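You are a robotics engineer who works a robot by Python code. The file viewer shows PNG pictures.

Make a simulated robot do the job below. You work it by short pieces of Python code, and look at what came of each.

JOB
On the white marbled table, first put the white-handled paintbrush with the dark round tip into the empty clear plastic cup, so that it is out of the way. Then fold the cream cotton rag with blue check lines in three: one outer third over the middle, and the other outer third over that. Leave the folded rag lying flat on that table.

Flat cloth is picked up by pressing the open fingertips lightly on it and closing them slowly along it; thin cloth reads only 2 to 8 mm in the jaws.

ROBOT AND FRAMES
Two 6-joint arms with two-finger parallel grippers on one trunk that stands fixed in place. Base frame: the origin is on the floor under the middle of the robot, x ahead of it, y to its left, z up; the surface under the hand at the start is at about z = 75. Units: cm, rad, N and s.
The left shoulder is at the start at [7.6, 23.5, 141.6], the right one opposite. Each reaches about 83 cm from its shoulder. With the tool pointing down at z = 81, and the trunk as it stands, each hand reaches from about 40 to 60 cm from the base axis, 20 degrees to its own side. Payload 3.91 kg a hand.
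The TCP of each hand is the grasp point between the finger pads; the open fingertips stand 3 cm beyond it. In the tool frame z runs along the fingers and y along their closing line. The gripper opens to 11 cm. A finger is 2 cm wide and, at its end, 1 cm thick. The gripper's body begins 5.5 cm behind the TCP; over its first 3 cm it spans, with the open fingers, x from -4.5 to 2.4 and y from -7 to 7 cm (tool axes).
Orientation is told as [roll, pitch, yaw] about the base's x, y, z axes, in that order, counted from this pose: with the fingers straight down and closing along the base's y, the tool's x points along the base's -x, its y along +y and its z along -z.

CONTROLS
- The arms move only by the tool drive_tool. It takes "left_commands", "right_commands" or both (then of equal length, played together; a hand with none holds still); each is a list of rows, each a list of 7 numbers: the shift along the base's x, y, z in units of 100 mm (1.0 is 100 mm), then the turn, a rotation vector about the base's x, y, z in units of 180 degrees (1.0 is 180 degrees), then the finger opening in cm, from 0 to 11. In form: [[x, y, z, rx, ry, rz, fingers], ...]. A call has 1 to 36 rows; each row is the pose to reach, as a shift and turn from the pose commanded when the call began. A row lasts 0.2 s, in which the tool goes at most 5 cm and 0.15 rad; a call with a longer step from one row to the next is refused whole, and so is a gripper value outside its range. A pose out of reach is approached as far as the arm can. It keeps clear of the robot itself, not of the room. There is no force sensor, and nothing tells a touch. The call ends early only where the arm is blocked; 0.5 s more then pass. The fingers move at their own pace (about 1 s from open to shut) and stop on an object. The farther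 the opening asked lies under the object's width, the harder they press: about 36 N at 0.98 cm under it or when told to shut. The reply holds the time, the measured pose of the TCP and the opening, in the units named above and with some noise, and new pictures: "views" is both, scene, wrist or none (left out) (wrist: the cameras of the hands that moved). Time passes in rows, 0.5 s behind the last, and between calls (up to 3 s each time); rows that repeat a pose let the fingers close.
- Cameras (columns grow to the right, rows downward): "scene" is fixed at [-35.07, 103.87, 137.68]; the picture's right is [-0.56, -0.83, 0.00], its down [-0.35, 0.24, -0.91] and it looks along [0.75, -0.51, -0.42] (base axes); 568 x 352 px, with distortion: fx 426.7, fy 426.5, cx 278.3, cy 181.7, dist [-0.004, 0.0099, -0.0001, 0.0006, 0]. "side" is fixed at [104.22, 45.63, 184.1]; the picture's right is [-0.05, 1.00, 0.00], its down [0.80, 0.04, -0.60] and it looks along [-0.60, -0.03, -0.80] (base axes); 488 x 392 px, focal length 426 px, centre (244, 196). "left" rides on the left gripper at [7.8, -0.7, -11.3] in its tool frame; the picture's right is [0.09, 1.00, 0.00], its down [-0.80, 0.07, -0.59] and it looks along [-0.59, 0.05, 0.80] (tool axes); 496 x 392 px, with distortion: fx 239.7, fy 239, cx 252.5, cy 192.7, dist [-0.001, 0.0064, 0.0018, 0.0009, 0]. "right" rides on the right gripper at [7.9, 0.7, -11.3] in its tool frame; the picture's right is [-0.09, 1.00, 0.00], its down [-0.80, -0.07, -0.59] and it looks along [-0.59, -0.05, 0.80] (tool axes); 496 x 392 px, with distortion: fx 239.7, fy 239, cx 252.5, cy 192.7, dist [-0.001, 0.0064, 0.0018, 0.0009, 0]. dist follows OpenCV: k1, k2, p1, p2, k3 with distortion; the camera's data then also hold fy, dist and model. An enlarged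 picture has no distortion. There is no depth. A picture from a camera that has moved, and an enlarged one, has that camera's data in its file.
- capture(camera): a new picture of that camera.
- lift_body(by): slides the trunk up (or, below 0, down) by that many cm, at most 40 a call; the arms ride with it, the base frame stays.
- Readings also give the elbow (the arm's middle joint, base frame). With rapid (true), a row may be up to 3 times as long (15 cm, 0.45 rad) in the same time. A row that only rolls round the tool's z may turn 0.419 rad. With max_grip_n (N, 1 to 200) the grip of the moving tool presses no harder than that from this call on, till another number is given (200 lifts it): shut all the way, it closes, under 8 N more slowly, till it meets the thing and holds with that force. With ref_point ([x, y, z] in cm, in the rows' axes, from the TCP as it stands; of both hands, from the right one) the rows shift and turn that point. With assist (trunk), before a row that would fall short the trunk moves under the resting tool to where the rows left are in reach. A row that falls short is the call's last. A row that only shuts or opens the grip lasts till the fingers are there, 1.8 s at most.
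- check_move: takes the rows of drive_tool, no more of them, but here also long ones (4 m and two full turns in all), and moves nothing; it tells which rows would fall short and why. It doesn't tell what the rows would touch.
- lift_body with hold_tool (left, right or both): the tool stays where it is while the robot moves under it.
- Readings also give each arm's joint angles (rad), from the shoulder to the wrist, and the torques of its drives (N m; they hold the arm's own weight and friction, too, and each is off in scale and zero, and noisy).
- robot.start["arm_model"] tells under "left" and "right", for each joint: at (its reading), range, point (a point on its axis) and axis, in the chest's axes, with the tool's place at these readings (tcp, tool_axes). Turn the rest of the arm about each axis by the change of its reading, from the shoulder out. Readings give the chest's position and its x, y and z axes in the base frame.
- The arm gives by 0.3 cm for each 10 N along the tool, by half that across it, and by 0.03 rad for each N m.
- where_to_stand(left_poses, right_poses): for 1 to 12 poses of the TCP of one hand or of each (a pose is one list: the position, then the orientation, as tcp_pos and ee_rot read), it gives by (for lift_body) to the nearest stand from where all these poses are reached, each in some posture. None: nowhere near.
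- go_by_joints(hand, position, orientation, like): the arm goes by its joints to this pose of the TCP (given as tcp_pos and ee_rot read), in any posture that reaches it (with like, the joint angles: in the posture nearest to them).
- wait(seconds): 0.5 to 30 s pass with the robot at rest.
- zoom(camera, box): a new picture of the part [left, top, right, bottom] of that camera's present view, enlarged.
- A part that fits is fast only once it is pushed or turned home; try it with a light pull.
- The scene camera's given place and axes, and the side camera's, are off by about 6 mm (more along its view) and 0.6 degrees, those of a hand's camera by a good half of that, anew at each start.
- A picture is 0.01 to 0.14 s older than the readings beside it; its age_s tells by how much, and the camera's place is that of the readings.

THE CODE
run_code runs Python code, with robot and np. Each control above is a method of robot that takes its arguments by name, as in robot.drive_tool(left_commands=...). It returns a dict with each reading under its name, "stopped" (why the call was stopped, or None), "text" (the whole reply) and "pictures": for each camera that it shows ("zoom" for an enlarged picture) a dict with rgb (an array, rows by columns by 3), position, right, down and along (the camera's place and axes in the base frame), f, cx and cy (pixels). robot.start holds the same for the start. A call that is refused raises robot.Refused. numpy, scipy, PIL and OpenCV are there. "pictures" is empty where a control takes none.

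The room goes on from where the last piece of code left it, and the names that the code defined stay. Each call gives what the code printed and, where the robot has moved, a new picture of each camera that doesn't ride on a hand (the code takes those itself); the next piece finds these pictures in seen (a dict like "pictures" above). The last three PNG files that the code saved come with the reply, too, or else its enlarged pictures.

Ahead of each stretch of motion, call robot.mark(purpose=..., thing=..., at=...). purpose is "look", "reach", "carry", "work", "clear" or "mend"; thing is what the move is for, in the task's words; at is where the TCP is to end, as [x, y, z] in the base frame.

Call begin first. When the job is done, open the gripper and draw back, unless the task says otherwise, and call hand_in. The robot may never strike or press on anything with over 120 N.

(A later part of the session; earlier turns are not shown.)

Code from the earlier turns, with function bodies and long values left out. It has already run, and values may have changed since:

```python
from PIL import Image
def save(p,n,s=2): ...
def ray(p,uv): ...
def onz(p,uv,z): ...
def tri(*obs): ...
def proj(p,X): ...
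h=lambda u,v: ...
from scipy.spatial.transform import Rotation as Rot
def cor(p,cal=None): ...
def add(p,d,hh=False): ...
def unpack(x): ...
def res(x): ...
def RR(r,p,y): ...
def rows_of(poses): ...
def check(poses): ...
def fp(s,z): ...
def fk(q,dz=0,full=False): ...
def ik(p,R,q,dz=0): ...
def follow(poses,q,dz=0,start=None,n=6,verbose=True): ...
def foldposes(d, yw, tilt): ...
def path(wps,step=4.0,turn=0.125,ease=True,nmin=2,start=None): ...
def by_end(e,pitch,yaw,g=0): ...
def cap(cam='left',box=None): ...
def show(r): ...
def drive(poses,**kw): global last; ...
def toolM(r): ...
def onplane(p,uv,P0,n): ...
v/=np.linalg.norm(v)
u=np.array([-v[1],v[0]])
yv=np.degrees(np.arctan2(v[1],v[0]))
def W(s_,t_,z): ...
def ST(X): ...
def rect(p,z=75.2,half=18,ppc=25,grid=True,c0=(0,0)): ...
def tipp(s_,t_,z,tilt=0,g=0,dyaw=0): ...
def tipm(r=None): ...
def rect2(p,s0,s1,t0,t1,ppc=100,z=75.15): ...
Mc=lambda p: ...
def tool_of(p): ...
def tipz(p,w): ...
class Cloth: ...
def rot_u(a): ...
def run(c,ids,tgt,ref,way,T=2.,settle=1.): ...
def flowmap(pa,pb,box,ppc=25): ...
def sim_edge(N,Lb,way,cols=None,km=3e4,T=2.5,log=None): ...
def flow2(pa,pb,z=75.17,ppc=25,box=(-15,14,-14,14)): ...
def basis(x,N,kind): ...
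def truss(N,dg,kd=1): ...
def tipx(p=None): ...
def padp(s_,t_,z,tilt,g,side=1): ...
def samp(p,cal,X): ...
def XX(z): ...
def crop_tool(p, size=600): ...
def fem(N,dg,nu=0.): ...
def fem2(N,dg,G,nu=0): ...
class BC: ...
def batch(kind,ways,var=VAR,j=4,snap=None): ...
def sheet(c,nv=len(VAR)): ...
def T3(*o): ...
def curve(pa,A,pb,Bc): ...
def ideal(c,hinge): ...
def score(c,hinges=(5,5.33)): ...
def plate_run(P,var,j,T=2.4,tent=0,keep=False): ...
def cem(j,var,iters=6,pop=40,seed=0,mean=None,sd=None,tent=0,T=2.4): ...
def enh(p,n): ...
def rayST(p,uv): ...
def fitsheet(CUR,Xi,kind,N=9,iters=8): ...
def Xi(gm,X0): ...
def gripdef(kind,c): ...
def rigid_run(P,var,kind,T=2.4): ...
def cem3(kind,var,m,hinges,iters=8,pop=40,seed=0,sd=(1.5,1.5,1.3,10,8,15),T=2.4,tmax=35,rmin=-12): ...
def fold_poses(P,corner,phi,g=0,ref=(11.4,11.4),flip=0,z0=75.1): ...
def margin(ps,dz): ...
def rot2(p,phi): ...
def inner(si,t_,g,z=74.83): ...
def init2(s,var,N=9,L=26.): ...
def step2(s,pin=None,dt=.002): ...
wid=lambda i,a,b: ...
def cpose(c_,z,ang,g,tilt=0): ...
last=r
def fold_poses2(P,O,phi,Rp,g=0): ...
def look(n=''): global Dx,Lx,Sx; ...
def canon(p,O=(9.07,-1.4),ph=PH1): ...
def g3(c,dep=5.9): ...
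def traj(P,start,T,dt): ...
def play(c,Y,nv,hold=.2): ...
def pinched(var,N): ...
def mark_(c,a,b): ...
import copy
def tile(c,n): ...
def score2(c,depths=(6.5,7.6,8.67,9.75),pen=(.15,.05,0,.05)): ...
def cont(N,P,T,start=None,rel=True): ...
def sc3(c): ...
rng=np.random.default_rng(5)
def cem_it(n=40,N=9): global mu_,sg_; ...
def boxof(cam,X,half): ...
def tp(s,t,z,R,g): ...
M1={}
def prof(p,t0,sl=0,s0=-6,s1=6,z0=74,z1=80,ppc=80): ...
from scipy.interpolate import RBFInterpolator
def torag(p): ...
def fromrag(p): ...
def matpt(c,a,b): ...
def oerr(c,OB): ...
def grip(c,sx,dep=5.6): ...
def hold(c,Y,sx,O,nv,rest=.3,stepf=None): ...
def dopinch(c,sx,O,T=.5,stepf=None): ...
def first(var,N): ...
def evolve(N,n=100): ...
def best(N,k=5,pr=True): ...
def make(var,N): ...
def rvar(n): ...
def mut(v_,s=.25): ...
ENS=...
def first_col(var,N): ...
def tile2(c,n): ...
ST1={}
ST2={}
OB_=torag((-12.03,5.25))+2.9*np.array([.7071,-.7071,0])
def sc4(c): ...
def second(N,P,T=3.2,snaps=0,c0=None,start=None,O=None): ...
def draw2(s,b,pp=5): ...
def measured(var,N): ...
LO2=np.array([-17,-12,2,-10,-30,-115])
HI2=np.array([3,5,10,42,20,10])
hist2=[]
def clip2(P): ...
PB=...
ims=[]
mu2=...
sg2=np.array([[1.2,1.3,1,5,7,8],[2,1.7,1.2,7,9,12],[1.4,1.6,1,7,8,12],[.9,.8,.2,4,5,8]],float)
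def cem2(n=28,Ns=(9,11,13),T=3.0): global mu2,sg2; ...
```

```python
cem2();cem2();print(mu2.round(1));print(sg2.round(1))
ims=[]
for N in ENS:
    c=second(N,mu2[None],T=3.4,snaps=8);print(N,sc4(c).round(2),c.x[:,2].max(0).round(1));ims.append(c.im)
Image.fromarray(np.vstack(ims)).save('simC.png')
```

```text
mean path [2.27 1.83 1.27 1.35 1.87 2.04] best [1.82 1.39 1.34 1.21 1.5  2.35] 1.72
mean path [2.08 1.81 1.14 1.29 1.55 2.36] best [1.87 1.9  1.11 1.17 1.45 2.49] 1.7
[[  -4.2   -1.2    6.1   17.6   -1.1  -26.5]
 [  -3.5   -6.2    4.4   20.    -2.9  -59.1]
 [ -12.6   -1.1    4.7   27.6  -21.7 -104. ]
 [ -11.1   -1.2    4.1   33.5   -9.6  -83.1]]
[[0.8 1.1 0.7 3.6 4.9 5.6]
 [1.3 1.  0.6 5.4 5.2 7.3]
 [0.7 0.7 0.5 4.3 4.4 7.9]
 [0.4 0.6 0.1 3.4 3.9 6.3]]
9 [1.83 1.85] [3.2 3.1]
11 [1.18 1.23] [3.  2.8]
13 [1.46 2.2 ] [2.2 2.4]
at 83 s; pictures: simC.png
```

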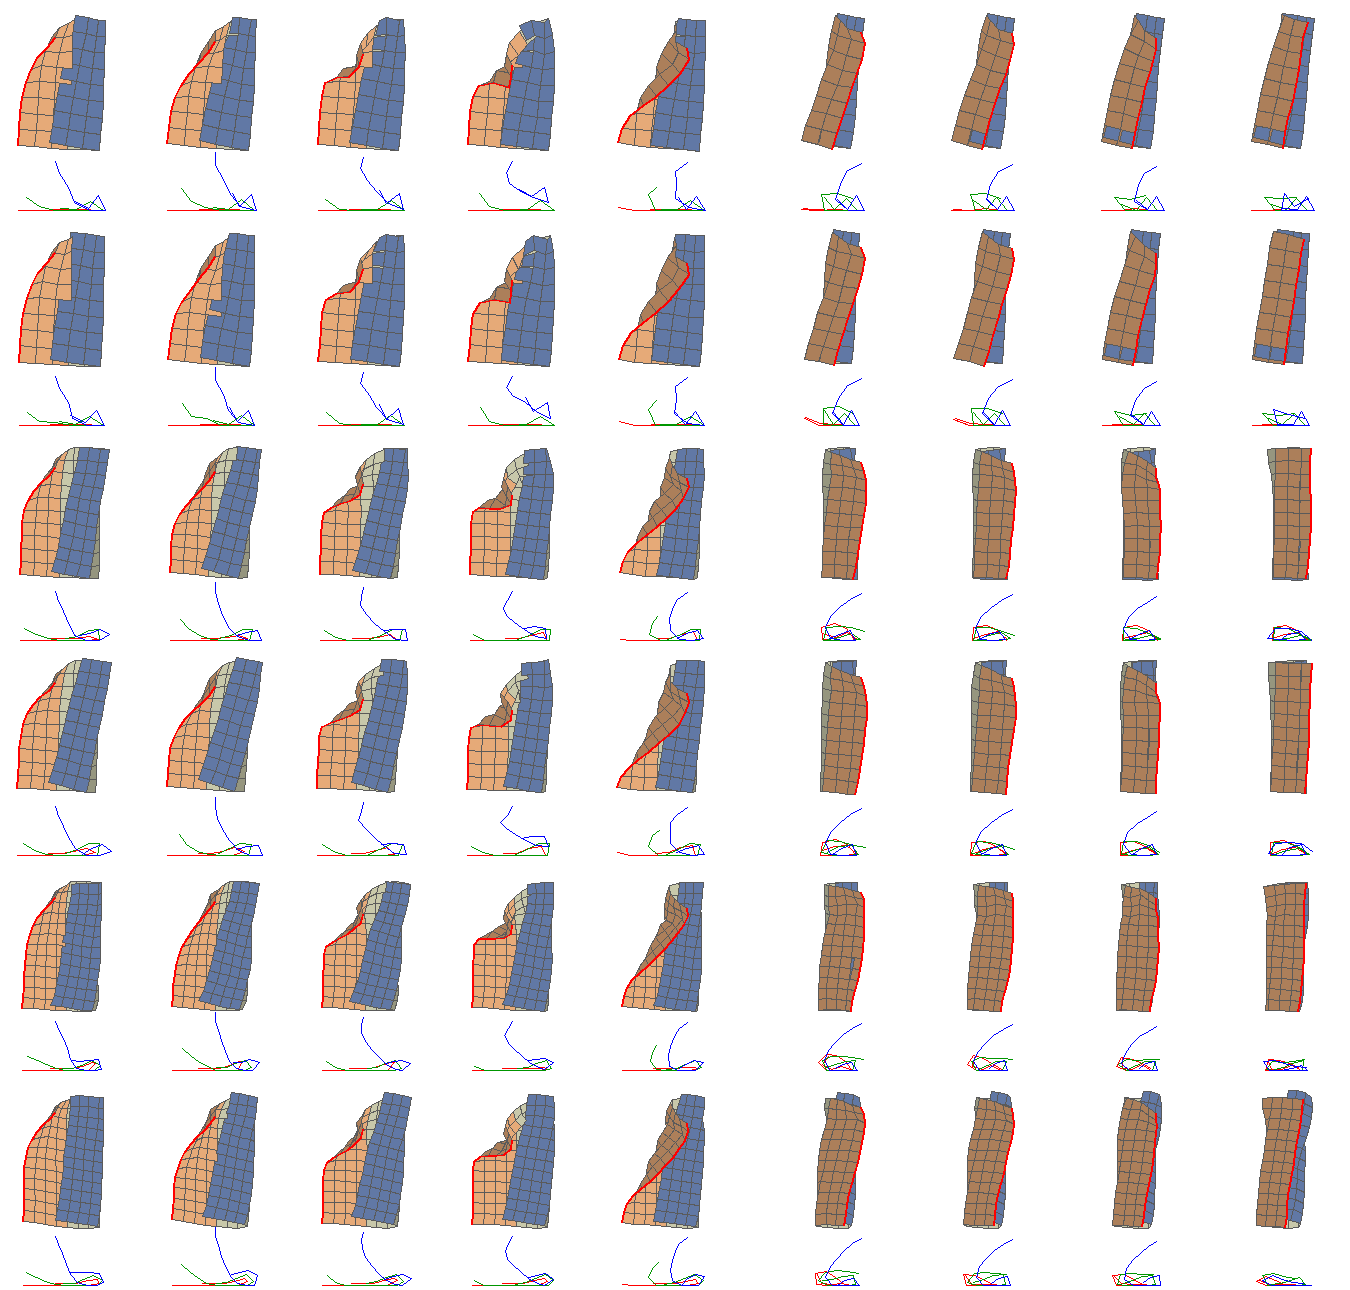

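```python
ANG2=128.7;n2=np.array([np.cos(np.radians(ANG2)),np.sin(np.radians(ANG2))])
cB=np.array([-12.0,5.25])-2.9*n2+[.05,.28]
pinB=cpose(cB,74.76,ANG2-180,6.5);Rp2=pinB[1]
def poses2nd(P,O,Rp,g=0):
    F=Rot.from_euler('z',yv-7,degrees=True);M=np.diag([-1.,1,1]);out=[]
    for r in P:
        Rl=Rot.from_matrix(M@Rot.from_euler('zyx',[r[5],-r[3],r[4]],degrees=True).as_matrix()@M)
        R=F*Rl*F.inv()*Rp;tip=O+F.apply([-r[0],r[1],r[2]]);out.append((tip-R.apply([0,0,-3]),R,g))
    return out
PC=np.array([[-2.6,-2.3,4.4,12,-4,-22],[-5,-5.9,4.9,18,-6,-58],[-12.6,-1.5,4.9,26,-19,-95],[-11.2,-1.2,4.1,34,-11,-83]],float)
O2=W(cB[0],cB[1],75.0)
for p in poses2nd(PC,O2,Rp2): print(ST(p[0]+p[1].apply([0,0,-3])).round(1),p[1].as_euler('xyz',degrees=True).round(1),(p[1].apply([0,0,1])[:2]@np.array([v,u]).T).round(2))
r=check([pinB]+poses2nd(PC,O2,Rp2))
if 'every row is in reach' in r['text']:
    robot.mark(purpose="reach",thing="cream cotton rag, corner of the other outer third",at=[float(x) for x in pinB[0].round(1)])
    tq0=np.array(last['left_joint_torques']) if 'left_joint_torques' in last else None
    drive([cpose(cB+[0,-.2],78.4,ANG2-180,6.5),cpose(cB,76.7,ANG2-180,6.5),cpose(cB,75.6,ANG2-180,6.5),cpose(cB,75.05,ANG2-180,6.5),pinB]);look()
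```

```text
[-7.8  0.7 79.4] [ 9.6  8.2 22.3] [0.21 0.04]
[-5.9 -3.2 79.9] [18.9  1.6 57.4] [0.32 0.06]
[ 2.2  0.2 79.9] [31.2 -6.6 88.8] [0.47 0.24]
[ 0.8  0.7 79.1] [ 33.9 -11.2  76.3] [0.57 0.09]
every row is in reach
stopped None t 84.1 tcp [27.8, 70.77, 78.17] rot [-0.3 -0.1  0.1] w 6.54 
 cmd [28.05 71.03 77.76] [0.  0.  0.1] q [-0.063, 0.997, 0.0, 0.841, 1.166, -1.15, -0.675] tq [5.21, 16.91, -1.07, 2.45, -0.02, 0.02, -0.08] chest [0.52, 0.38, 128.96]
[-10.19   2.88  75.16]
at 84 s; pictures: scene, side, Sa.png, Da.png, La.png
```

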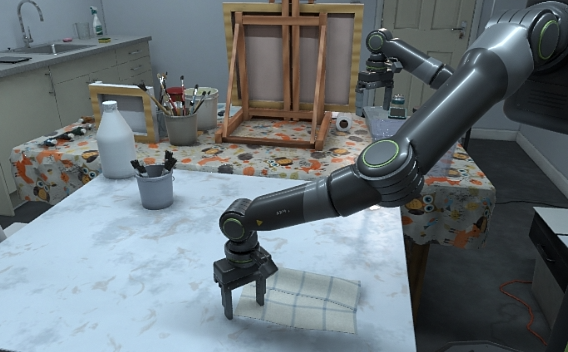

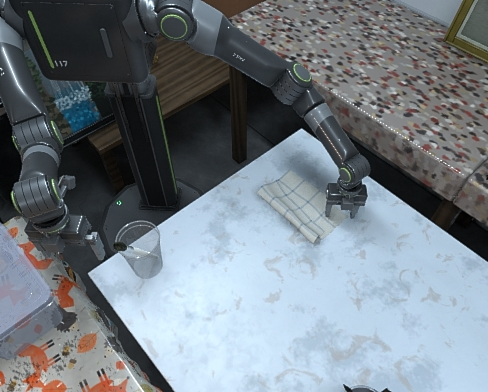

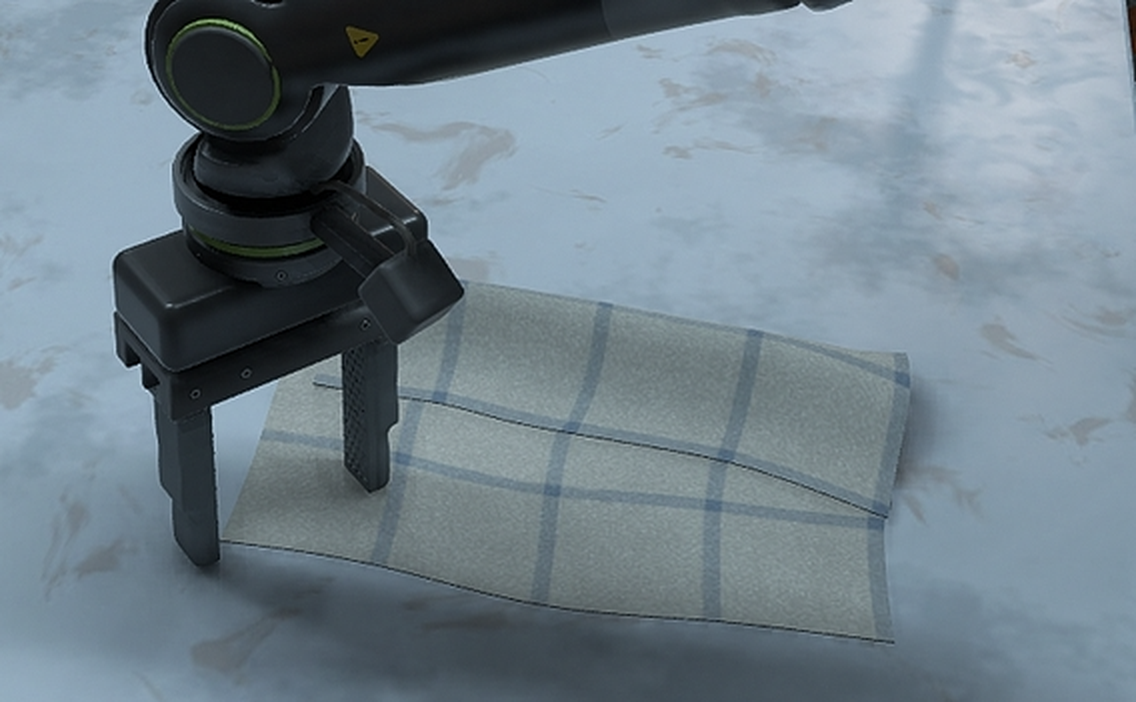

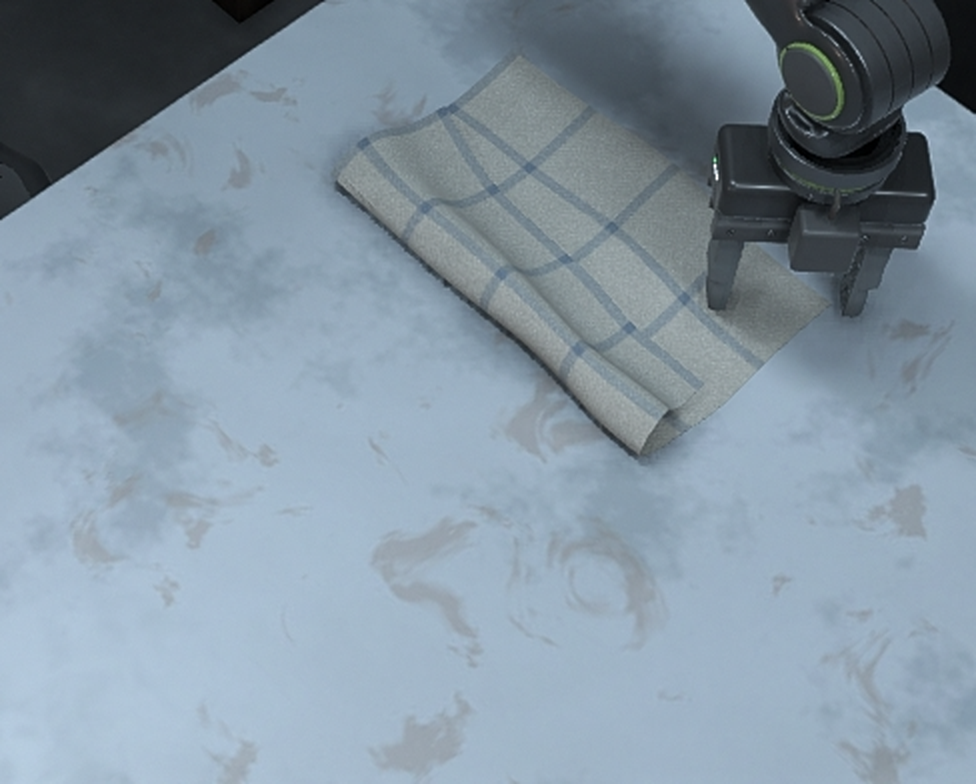

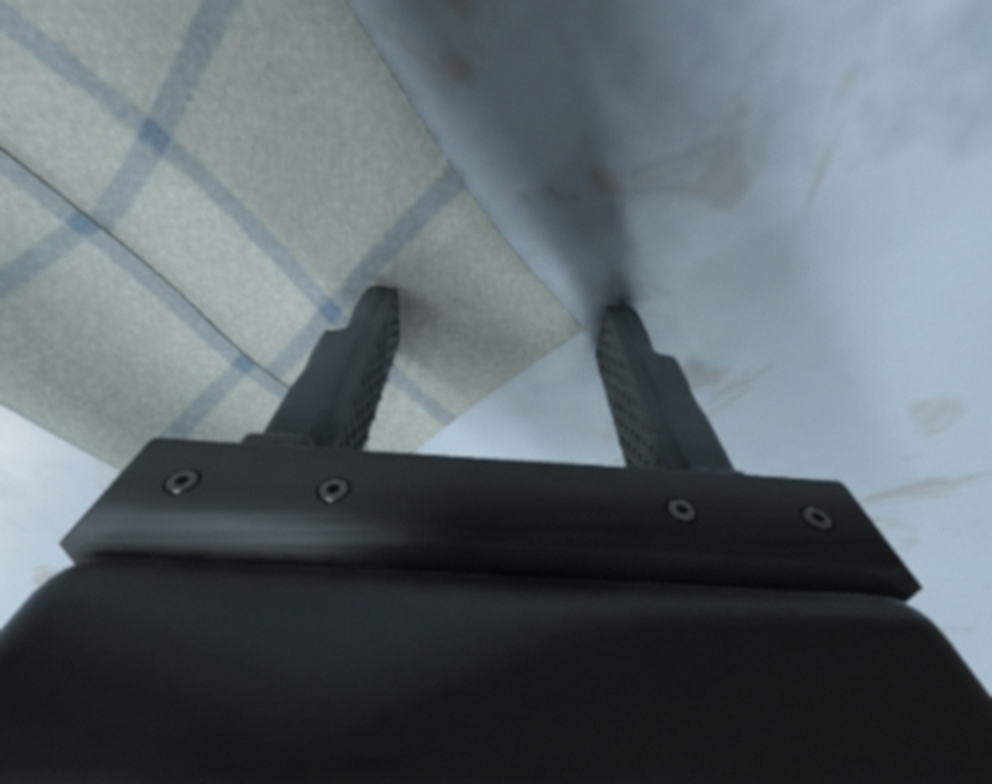

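```python
robot.mark(purpose="reach",thing="cream cotton rag, pinch the corner of the other outer third",at=[float(x) for x in pinB[0].round(1)])
drive([(pinB[0],pinB[1],g) for g in (5.5,4.5,3.5,2.5,1.3,0)]);look()
```

```text
stopped None t 98.2 tcp [27.84, 70.77, 78.2] rot [0.2 0.2 0.2] w 0.2 
 cmd [28.05 71.03 77.76] [0.  0.  0.1] q [-0.066, 0.997, 0.0, 0.852, 1.154, -1.15, -0.66] tq [5.08, 16.23, -0.91, 3.02, 0.08, 0.02, -0.02] chest [0.51, 0.39, 128.95]
[-10.1    2.91  75.16]
at 98 s; pictures: scene, side, Sa.png, Da.png, La.png
```

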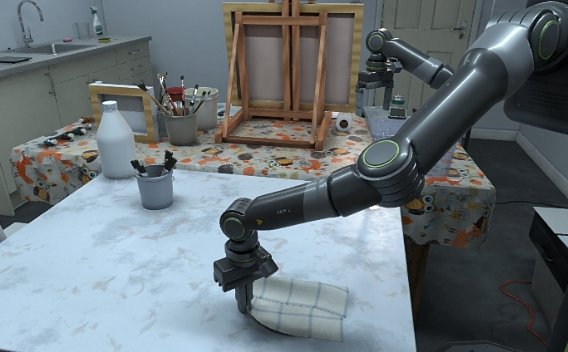

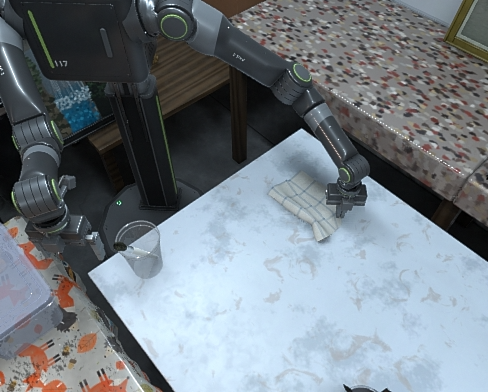

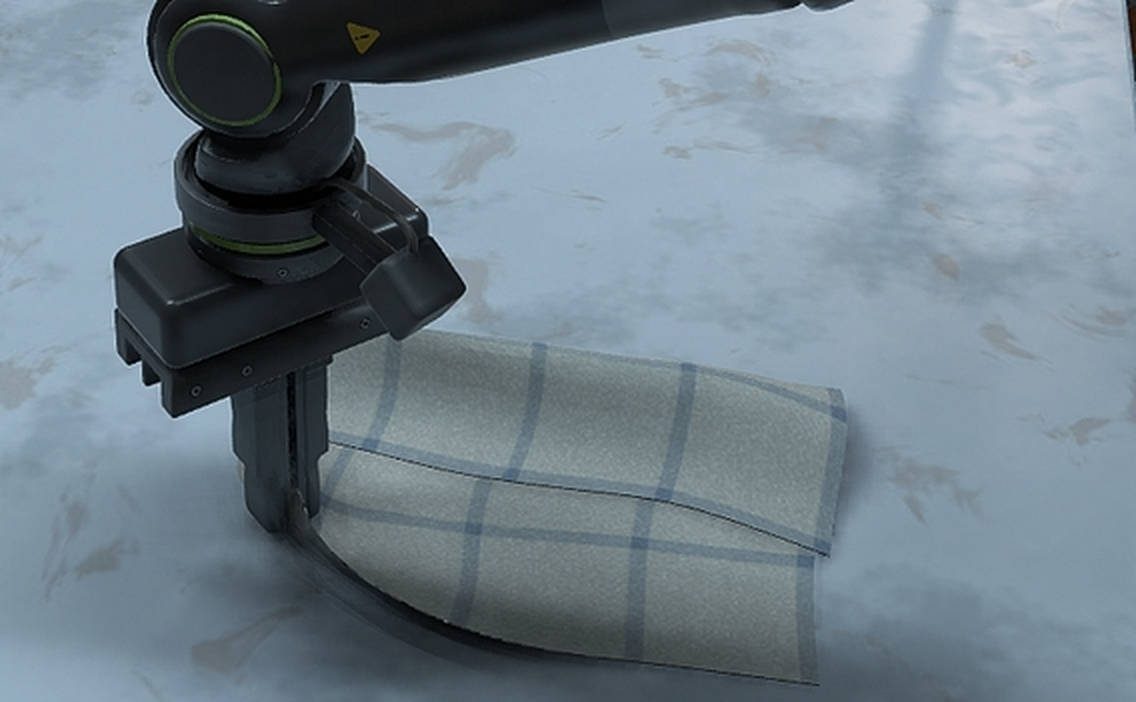

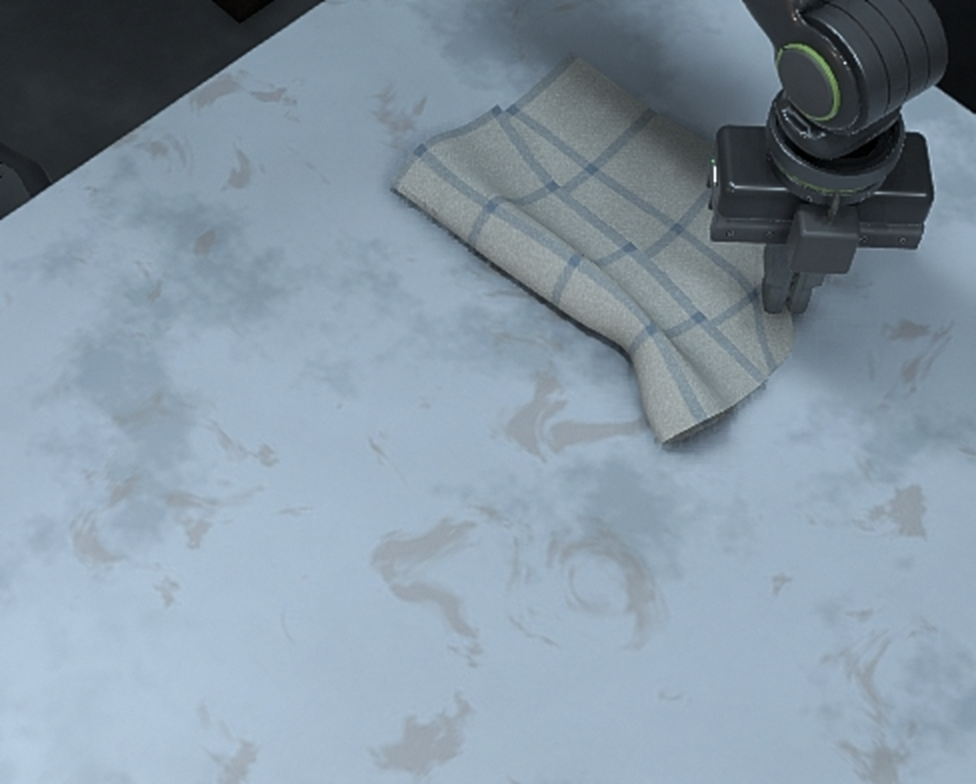

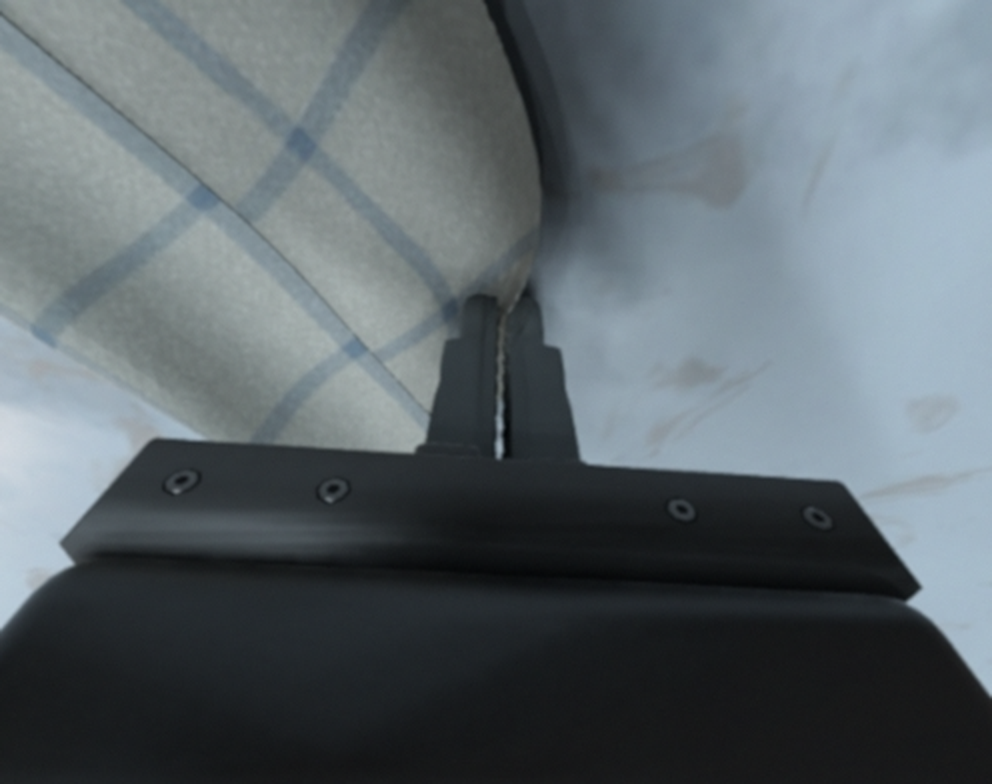

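```python
pts={(1,0):((830,555),(497,106)),(.9875,.2625):((665,495),(553,186)),(.9875,.5125):((513,476),(628,248)),(.9875,.7625):((374,444),(699,318)),
(.7375,.0125):((838,416),(420,149)),(.7375,.2625):((688,369),(492,202)),(.7375,.5125):((539,346),(576,262)),(.7375,.7625):((393,345),(651,330)),
(0,0):((819,684),(575,57)),(0,.2625):((635,661),(652,112)),(.2375,.0125):((807,561),(513,110)),(.2375,.2625):((639,543),(592,169)),(.2375,.5125):((474,528),(679,230)),(.2375,.7625):((327,497),(758,294))}
OB5={}
for k,(a,b) in pts.items(): OB5[k]=T3((Sx,a),(Dx,b))[0];print(k,T3((Sx,a),(Dx,b)),torag(OB5[k]).round(1),matpt(ST2[11],*k)[:,0].round(1))
print(torag(tipx(Lx)),OB_)
Image.fromarray(rect(Dx,75.3,20,22,c0=(-4,-7))).save('R1.png')
Z2=cap('side',boxof('side',W(-4,2,76),26));save(Z2,'Z2.png')
Z3=cap('scene',boxof('scene',W(-10,0,77),28));save(Z3,'Z3.png')
```

```text
(1, 0) (array([-10.79, -18.22,  75.28]), [0.03, 0.03]) [ -8.8 -10.3   0.1] [ -7.  -11.3   0.2]
(0.9875, 0.2625) (array([ -8.11, -11.85,  75.35]), [0.03, 0.03]) [-6.9 -3.6  0.1] [-5.7 -4.6  0.2]
(0.9875, 0.5125) (array([-7.47, -5.79, 75.26]), [0.0, 0.0]) [-7.   2.5  0.1] [-5.3  1.9  0.3]
(0.9875, 0.7625) (array([-6.14,  0.1 , 75.29]), [0.1, 0.1]) [-6.4  8.5  0.1] [-4.4  8.   0.3]
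(0.7375, 0.0125) (array([ -4.16, -18.87,  76.63]), [0.06, 0.06]) [ -2.1 -10.1   1.4] [ -0.2 -11.7   0.9]
(0.7375, 0.2625) (array([ -3.19, -12.72,  77.77]), [0.06, 0.06]) [-1.9 -3.9  2.6] [ 0.3 -5.2  1.4]
(0.7375, 0.5125) (array([-2.77, -6.47, 78.13]), [0.03, 0.03]) [-2.3  2.4  2.9] [0.4 1.3 2. ]
(0.7375, 0.7625) (array([-2.31, -0.53, 77.44]), [0.19, 0.19]) [-2.5  8.3  2.2] [0.9 7.8 2. ]
(0, 0) (array([-17.3 , -17.32,  75.1 ]), [0.21, 0.21]) [-15.4 -10.2  -0.1] [-13.4 -11.9   0. ]
(0, 0.2625) (array([-16.83, -10.88,  75.18]), [0.03, 0.03]) [-15.7  -3.7  -0. ] [-13.5  -5.1   0. ]
(0.2375, 0.0125) (array([-11.2 , -17.3 ,  75.27]), [0.04, 0.04]) [-9.3 -9.4  0.1] [ -7.2 -11.6   0. ]
(0.2375, 0.2625) (array([-10.78, -10.91,  75.24]), [0.01, 0.01]) [-9.7 -3.   0. ] [-7.4 -5.   0. ]
(0.2375, 0.5125) (array([-10.56,  -4.42,  75.21]), [0.07, 0.07]) [-10.3   3.5   0. ] [-7.7  1.6  0. ]
(0.2375, 0.7625) (array([-9.66,  1.62, 75.44]), [0.19, 0.19]) [-10.1   9.6   0.2] [-8.3  8.2  0. ]
[-10.694  10.787  -0.04 ] [-10.845  10.824   0.   ]
at 98 s; pictures: R1.png, Z2.png, Z3.png
```

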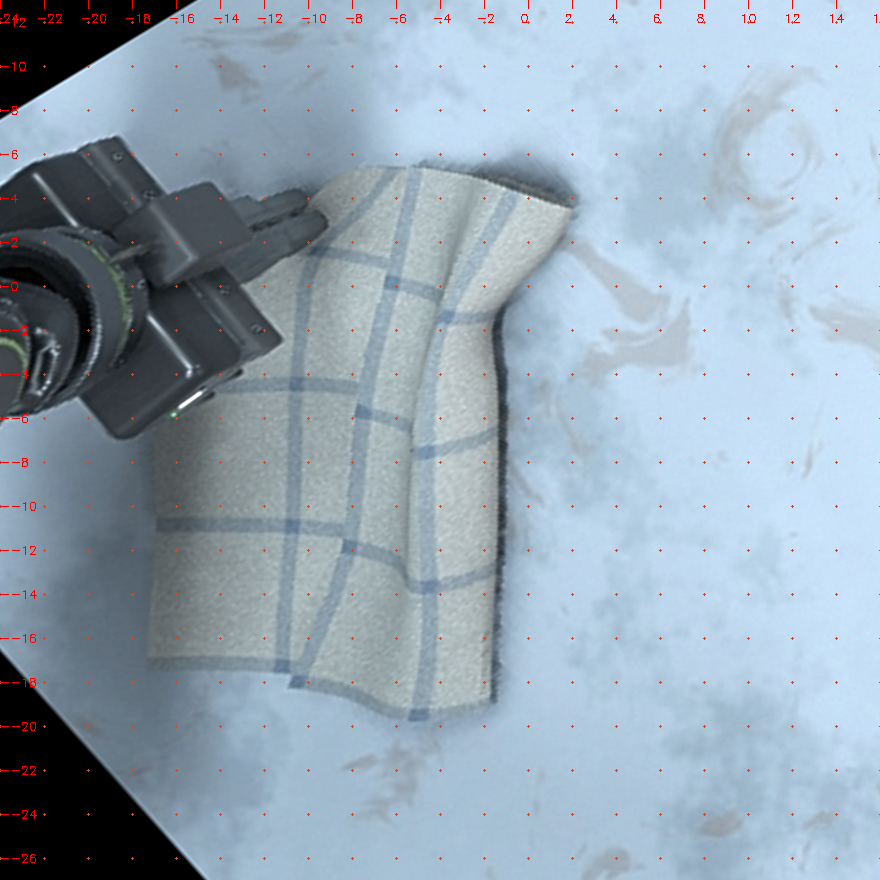

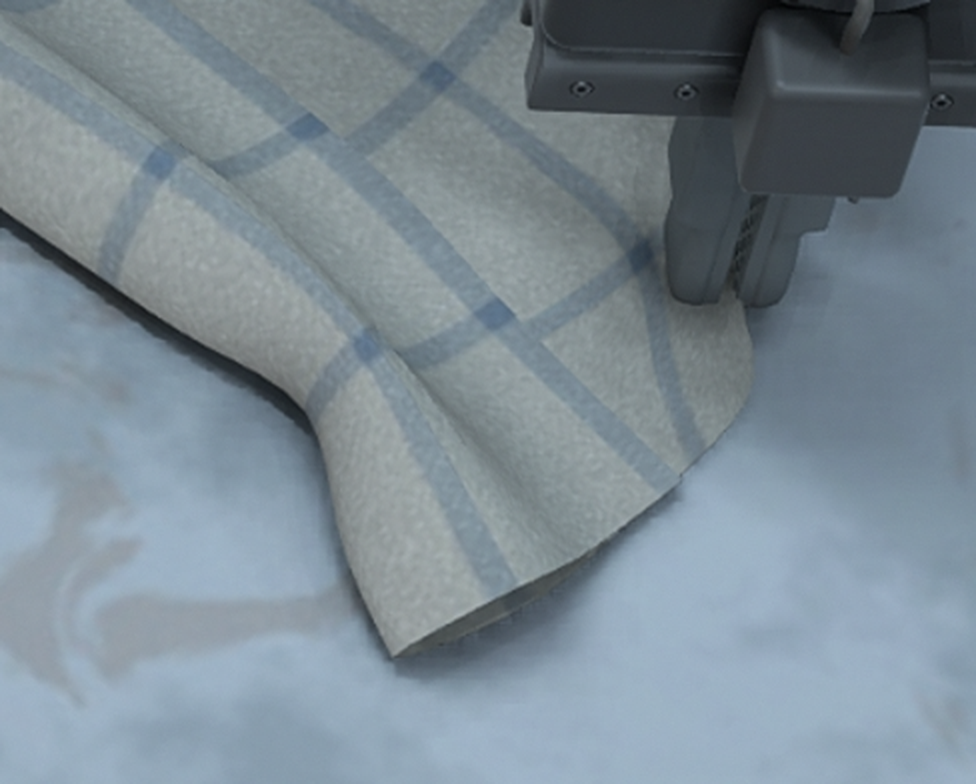

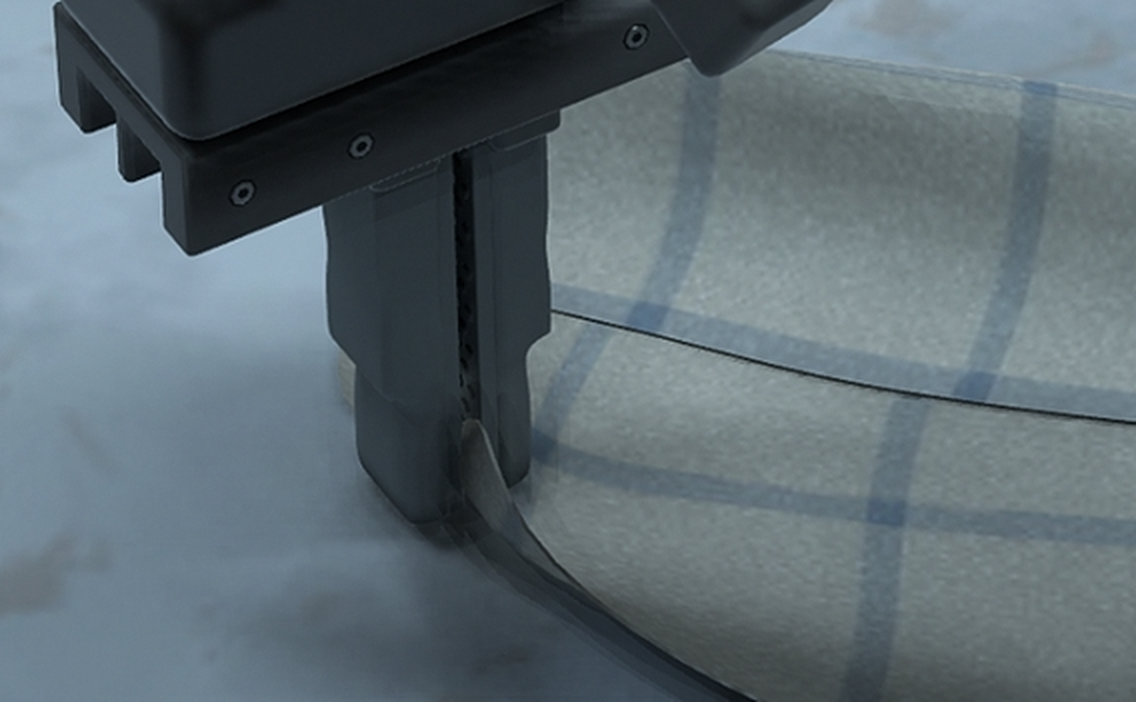

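```python
PRE={(1,0):M1['D'],(.9875,.2625):M1['hem b1'],(.9875,.5125):M1['hem b2'],(.9875,.7625):M1['hem b3'],(.7375,.0125):M1['x(.7375,0)'],(.7375,.2625):M1['x(.7375,b1)'],(.7375,.5125):M1['x(.7375,b2)'],(.7375,.7625):M1['x(.7375,b3)'],(0,0):M1['A'],(0,.2625):M1['e b1'],(.2375,.0125):M1['base x(.2375,0)'],(.2375,.2625):M1['base x(.2375,b1)'],(.2375,.5125):M1['base x(.2375,b2)'],(.2375,.7625):M1['base x(.2375,b3)']}
DF={k:(torag(OB5[k])-torag(PRE[k]))[:2] for k in PRE}
DF[(1,1)]=(torag((-5.0,5.6))-torag(M1['C']))[:2];DF[(.625,1)]=(torag((2.2,4.2))-torag((4,3.4)))[:2];DF[(.2375,1)]=(torag((-5.8,6.0))-torag(M1['base x(.2375,1)']))[:2];DF[(0,1)]=np.array([-2.5,2.5])
dtps=RBFInterpolator(np.array(list(DF)),np.array(list(DF.values())),smoothing=1e-3)
OB_=torag(tipx(Lx));OB_[2]=0
def grip(c,sx,dep=6.6):
    r=.7071;n=np.array([sx*r,r,0]);e=np.array([sx*r,-r,0]);a=(np.array([13*sx,13,0])-c.x0)@n;l=c.x0@e
    ids=np.where((a<dep+.2)&(np.abs(l)<(2.4 if c.N<=10 else 1.9)))[0]
    return ids,np.outer(l[ids],e)+np.outer(dep-a[ids],[0,0,1])
for N in ENS:
    c=copy.deepcopy(ST1[N]);c.x[:,:2]+=dtps((c.x0[:,:2]+13)/26)[:,:,None].astype('f')
    dopinch(c,-1,OB_,T=.8);hold(c,np.zeros((1,5,6)),-1,OB_,c.B);ST2[N]=c;print(N,oerr(c,OB5).round(2))
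def clip2(P):
    P=np.clip(P,LO2,HI2);P[...,2]=np.maximum(P[...,2],np.clip(2+(-P[...,0]-2)*.45,2,3.9));return P
mu2=np.array([[-1.5,-2.3,3.8,12,-4,-22],[-3,-6,4.5,18,-6,-58],[-8.5,-2.5,4.6,26,-17,-92],[-6.5,-1.2,3.9,34,-11,-83]],float)
sg2=np.array([[1,1.2,1,5,6,8],[1.8,1.6,1.2,6,8,12],[1.6,1.6,1,7,7,12],[1.2,.9,.2,4,5,8]],float)
ims=[]
for N in ENS:
    c=second(N,mu2[None],T=3.4,snaps=8);print(N,sc4(c).round(2),c.x[:,2].max(0).round(1));ims.append(np.hstack([np.vstack([draw2(ST2[N],b) for b in range(2)]),c.im]))
Image.fromarray(np.vstack(ims)).save('simC.png')
```

```text
9 [1.37 1.8 ]
11 [0.83 1.23]
13 [0.86 0.84]
9 [2.53 2.74] [2.8 3. ]
11 [3.37 3.48] [2.6 2.6]
13 [2.29 5.51] [2.2 3.1]
at 98 s; pictures: simC.png
```

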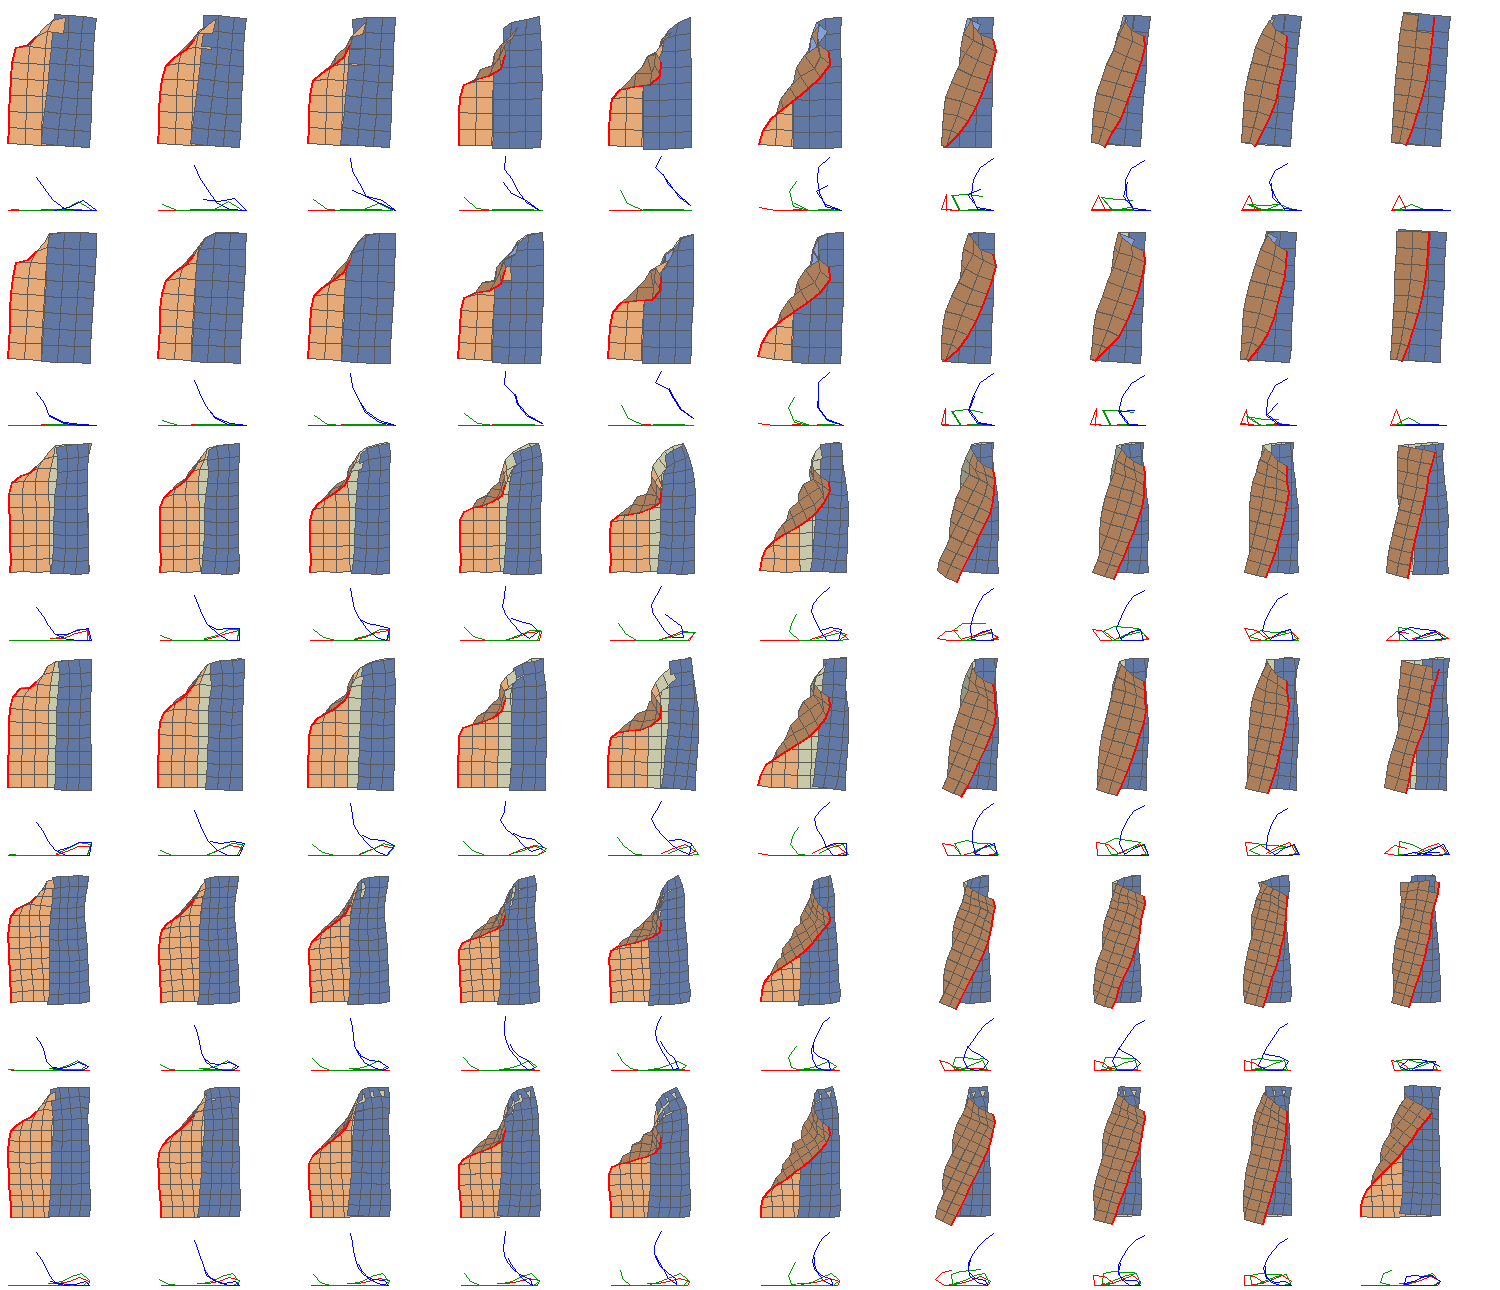

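```python
cem2();cem2();print(mu2.round(1))
```

```text
mean path [2.74 2.95 3.14 3.07 2.2  5.28] best [2.29 2.29 1.27 2.05 2.1  1.83] 2.21
mean path [2.32 2.74 1.85 2.01 1.92 2.36] best [2.32 2.04 1.28 1.27 1.68 1.97] 1.87
[[ -1.4  -1.8   4.1  13.4  -2.6 -21.8]
 [ -3.2  -5.8   4.5  14.9  -8.  -66.7]
 [ -8.8   0.5   4.8  27.9 -20.5 -98.7]
 [ -8.1  -1.1   4.   32.1 -18.5 -91.8]]
at 98 s; pictures: none, as the robot has not moved
```

```python
cem2();cem2();print(mu2.round(1))
```

```text
mean path [2.25 2.48 1.07 1.29 1.52 1.39] best [2.1  2.11 1.08 1.14 1.49 1.51] 1.65
mean path [2.09 2.1  1.24 1.29 1.95 1.23] best [2.09 2.01 1.07 1.24 1.99 1.45] 1.7
[[ -1.1  -2.3   3.9  11.2  -1.1 -20.4]
 [ -3.7  -5.1   4.3  11.6 -10.5 -64.2]
 [ -9.1   0.9   4.9  24.8 -19.4 -94.9]
 [ -7.6  -1.    4.1  33.4 -15.7 -90.5]]
at 98 s; pictures: none, as the robot has not moved
```

```python
PC=np.array([[-1.2,-2.2,3.7,10,-3,-20],[-3.8,-5.0,4.4,14,-10,-63],[-9.0,0.6,4.9,25,-19,-94],[-7.6,-0.8,4.1,33,-16,-90]],float)
O2=W(cB[0],cB[1],75.0)
FQ=poses2nd(PC,O2,Rp2)
r=check(FQ)
if 'every row is in reach' in r['text']:
    robot.mark(purpose="work",thing="cream cotton rag, fold the other outer third over the first",at=[float(x) for x in FQ[-1][0].round(1)])
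    up=poses2nd([[-.1,-.3,1.0,1,0,-2]],O2,Rp2)
    drive(path(up+FQ[:2],step=2.0,turn=.135));look()
    c=second(11,PC[None,:2],T=1.7,snaps=2)
```

```text
every row is in reach
stopped None t 100.5 tcp [27.71, 64.39, 82.67] rot [16.3  5.3 62.3] w 0.2 
 cmd [28.   64.65 82.27] [16.4  5.1 62.6] q [-0.106, 0.997, 0.0, 1.237, 0.909, -1.555, 0.782] tq [7.12, 17.4, -0.98, 3.34, -0.02, -0.35, -0.03] chest [0.57, 0.43, 128.95]
[-7.1  -2.49 79.74]
at 101 s; pictures: scene, side, Sa.png, Da.png, La.png
```

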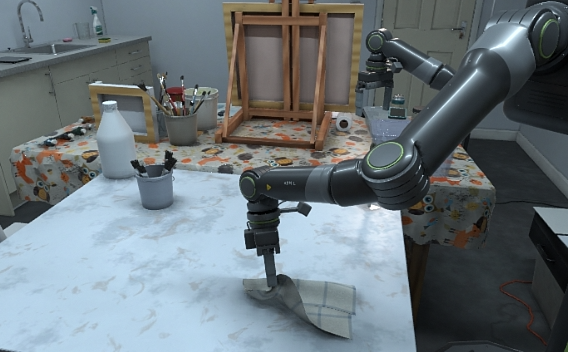

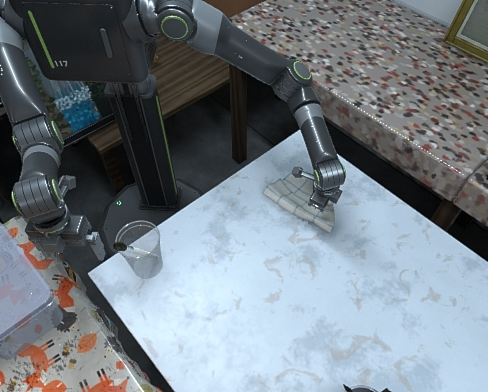

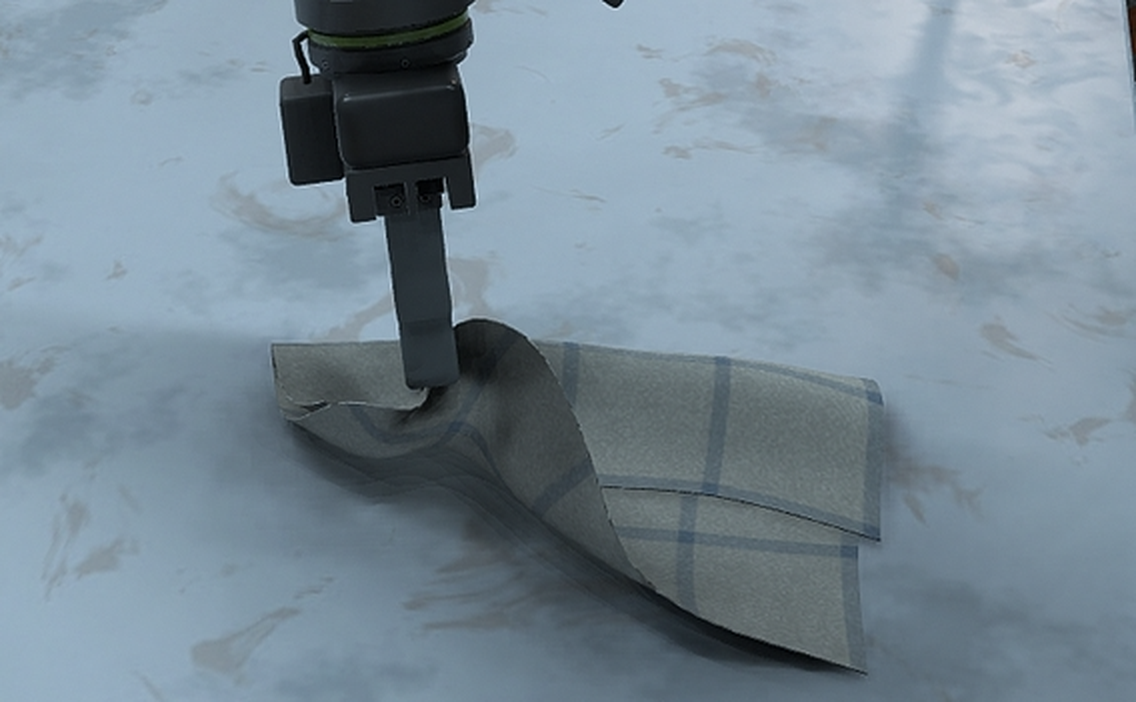

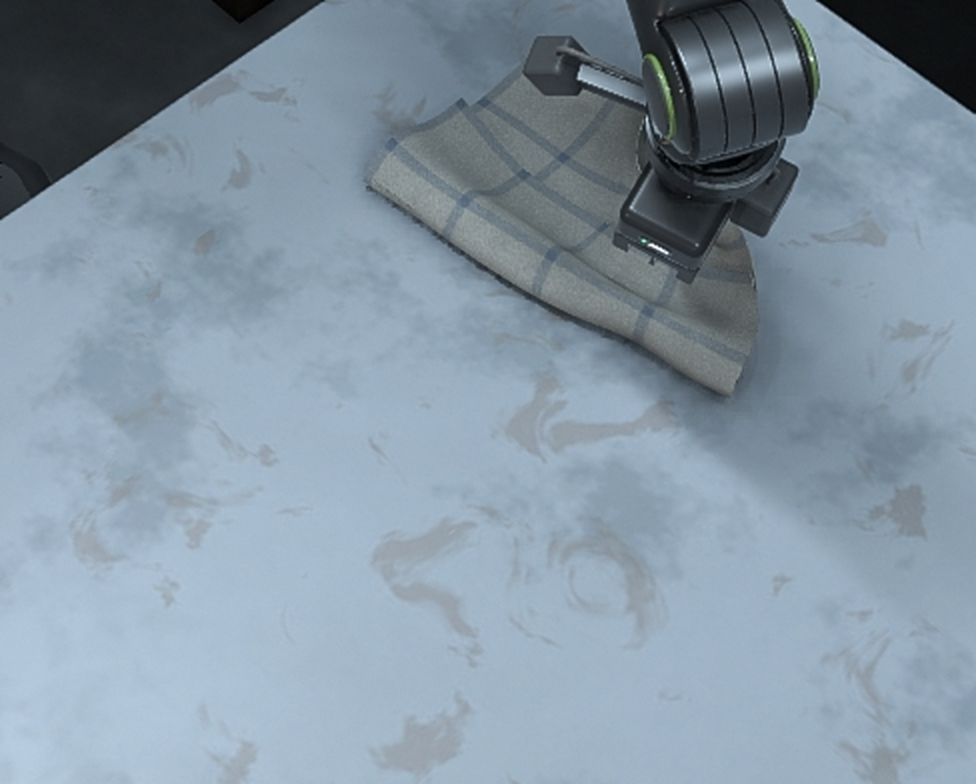

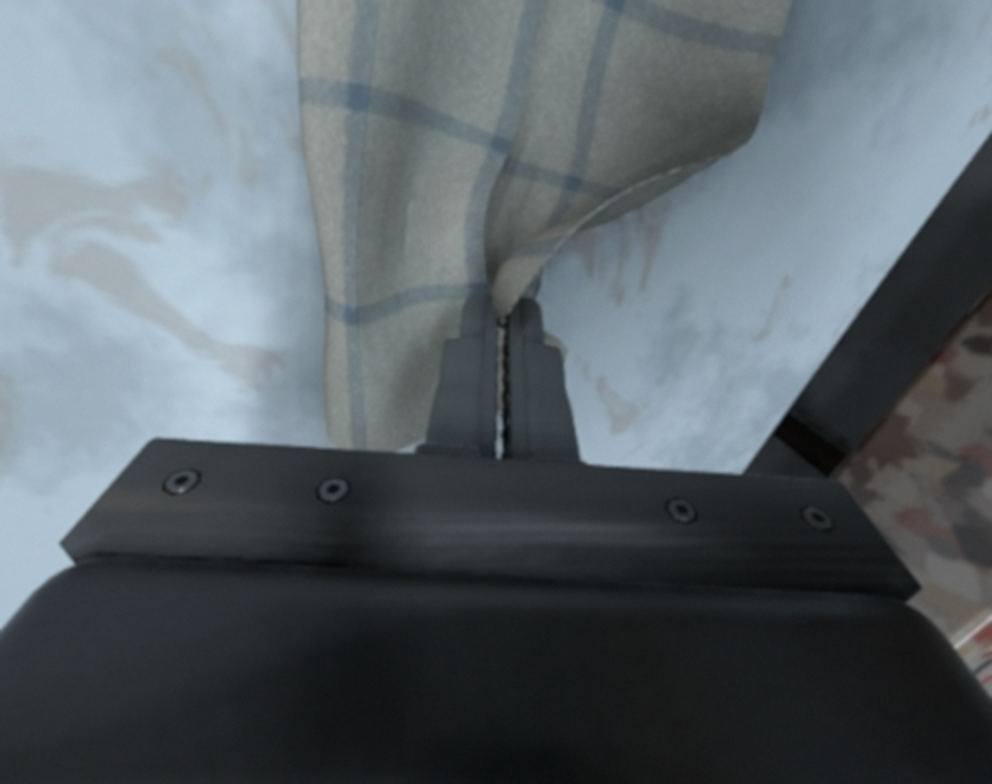

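```python
pts={(1,0):((880,540),(461,100)),(.9875,.2625):((711,488),(523,175)),
(.7375,.0125):((874,400),(392,143)),(.7375,.2625):((722,361),(465,201)),(.7375,.5125):((571,345),(552,257)),
(.2375,.0125):((848,550),(485,102)),(.2375,.2625):((686,537),(564,158))}
OB6={}
for k,(a,b) in pts.items(): OB6[k]=T3((Sx,a),(Dx,b))[0];print(k,T3((Sx,a),(Dx,b)))
for k,(a,b) in {(.7375,.5125):((552,257),(358,97)),(.7375,.7625):((648,313),(349,316)),(.9875,.5125):((608,232),(502,145)),(.2375,.2625):((564,158),(616,3))}.items(): print(k,T3((Dx,a),(Lx,b)))
print('A',ST(onz(cor(Sx),h(866,673),75.2)),'fold end',T3((Sx,(273,345)),(Dx,(735,392))))
Image.fromarray(rect(Dx,75.3,20,22,c0=(-4,-7))).save('R1.png')
Z2=cap('side',boxof('side',W(-5,1,77),26));save(Z2,'Z2.png')
Z3=cap('scene',boxof('scene',W(-8,-2,78),28));save(Z3,'Z3.png')
```

```text
(1, 0) (array([ -9.73, -20.18,  75.23]), [0.03, 0.03])
(0.9875, 0.2625) (array([ -7.56, -13.67,  75.38]), [0.02, 0.02])
(0.7375, 0.0125) (array([ -3.27, -20.33,  76.83]), [0.04, 0.04])
(0.7375, 0.2625) (array([ -2.32, -14.08,  77.58]), [0.0, 0.0])
(0.7375, 0.5125) (array([-2.29, -7.77, 77.9 ]), [0.03, 0.03])
(0.2375, 0.0125) (array([-10.51, -18.91,  75.34]), [0.02, 0.02])
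(0.2375, 0.2625) (array([-10.31, -12.69,  75.26]), [0.03, 0.03])
(0.7375, 0.5125) (array([-2.05, -7.63, 78.27]), [0.02, 0.02])
(0.7375, 0.7625) (array([-2.45, -1.26, 78.38]), [0.06, 0.06])
(0.9875, 0.5125) (array([-7.22, -7.29, 75.67]), [0.15, 0.15])
(0.2375, 0.2625) (array([ -9.52, -12.19,  76.41]), [0.0, 0.0])
A [-16.617 -19.23   75.2  ] fold end (array([-2.31,  4.89, 76.97]), [0.12, 0.12])
at 101 s; pictures: R1.png, Z2.png, Z3.png
```

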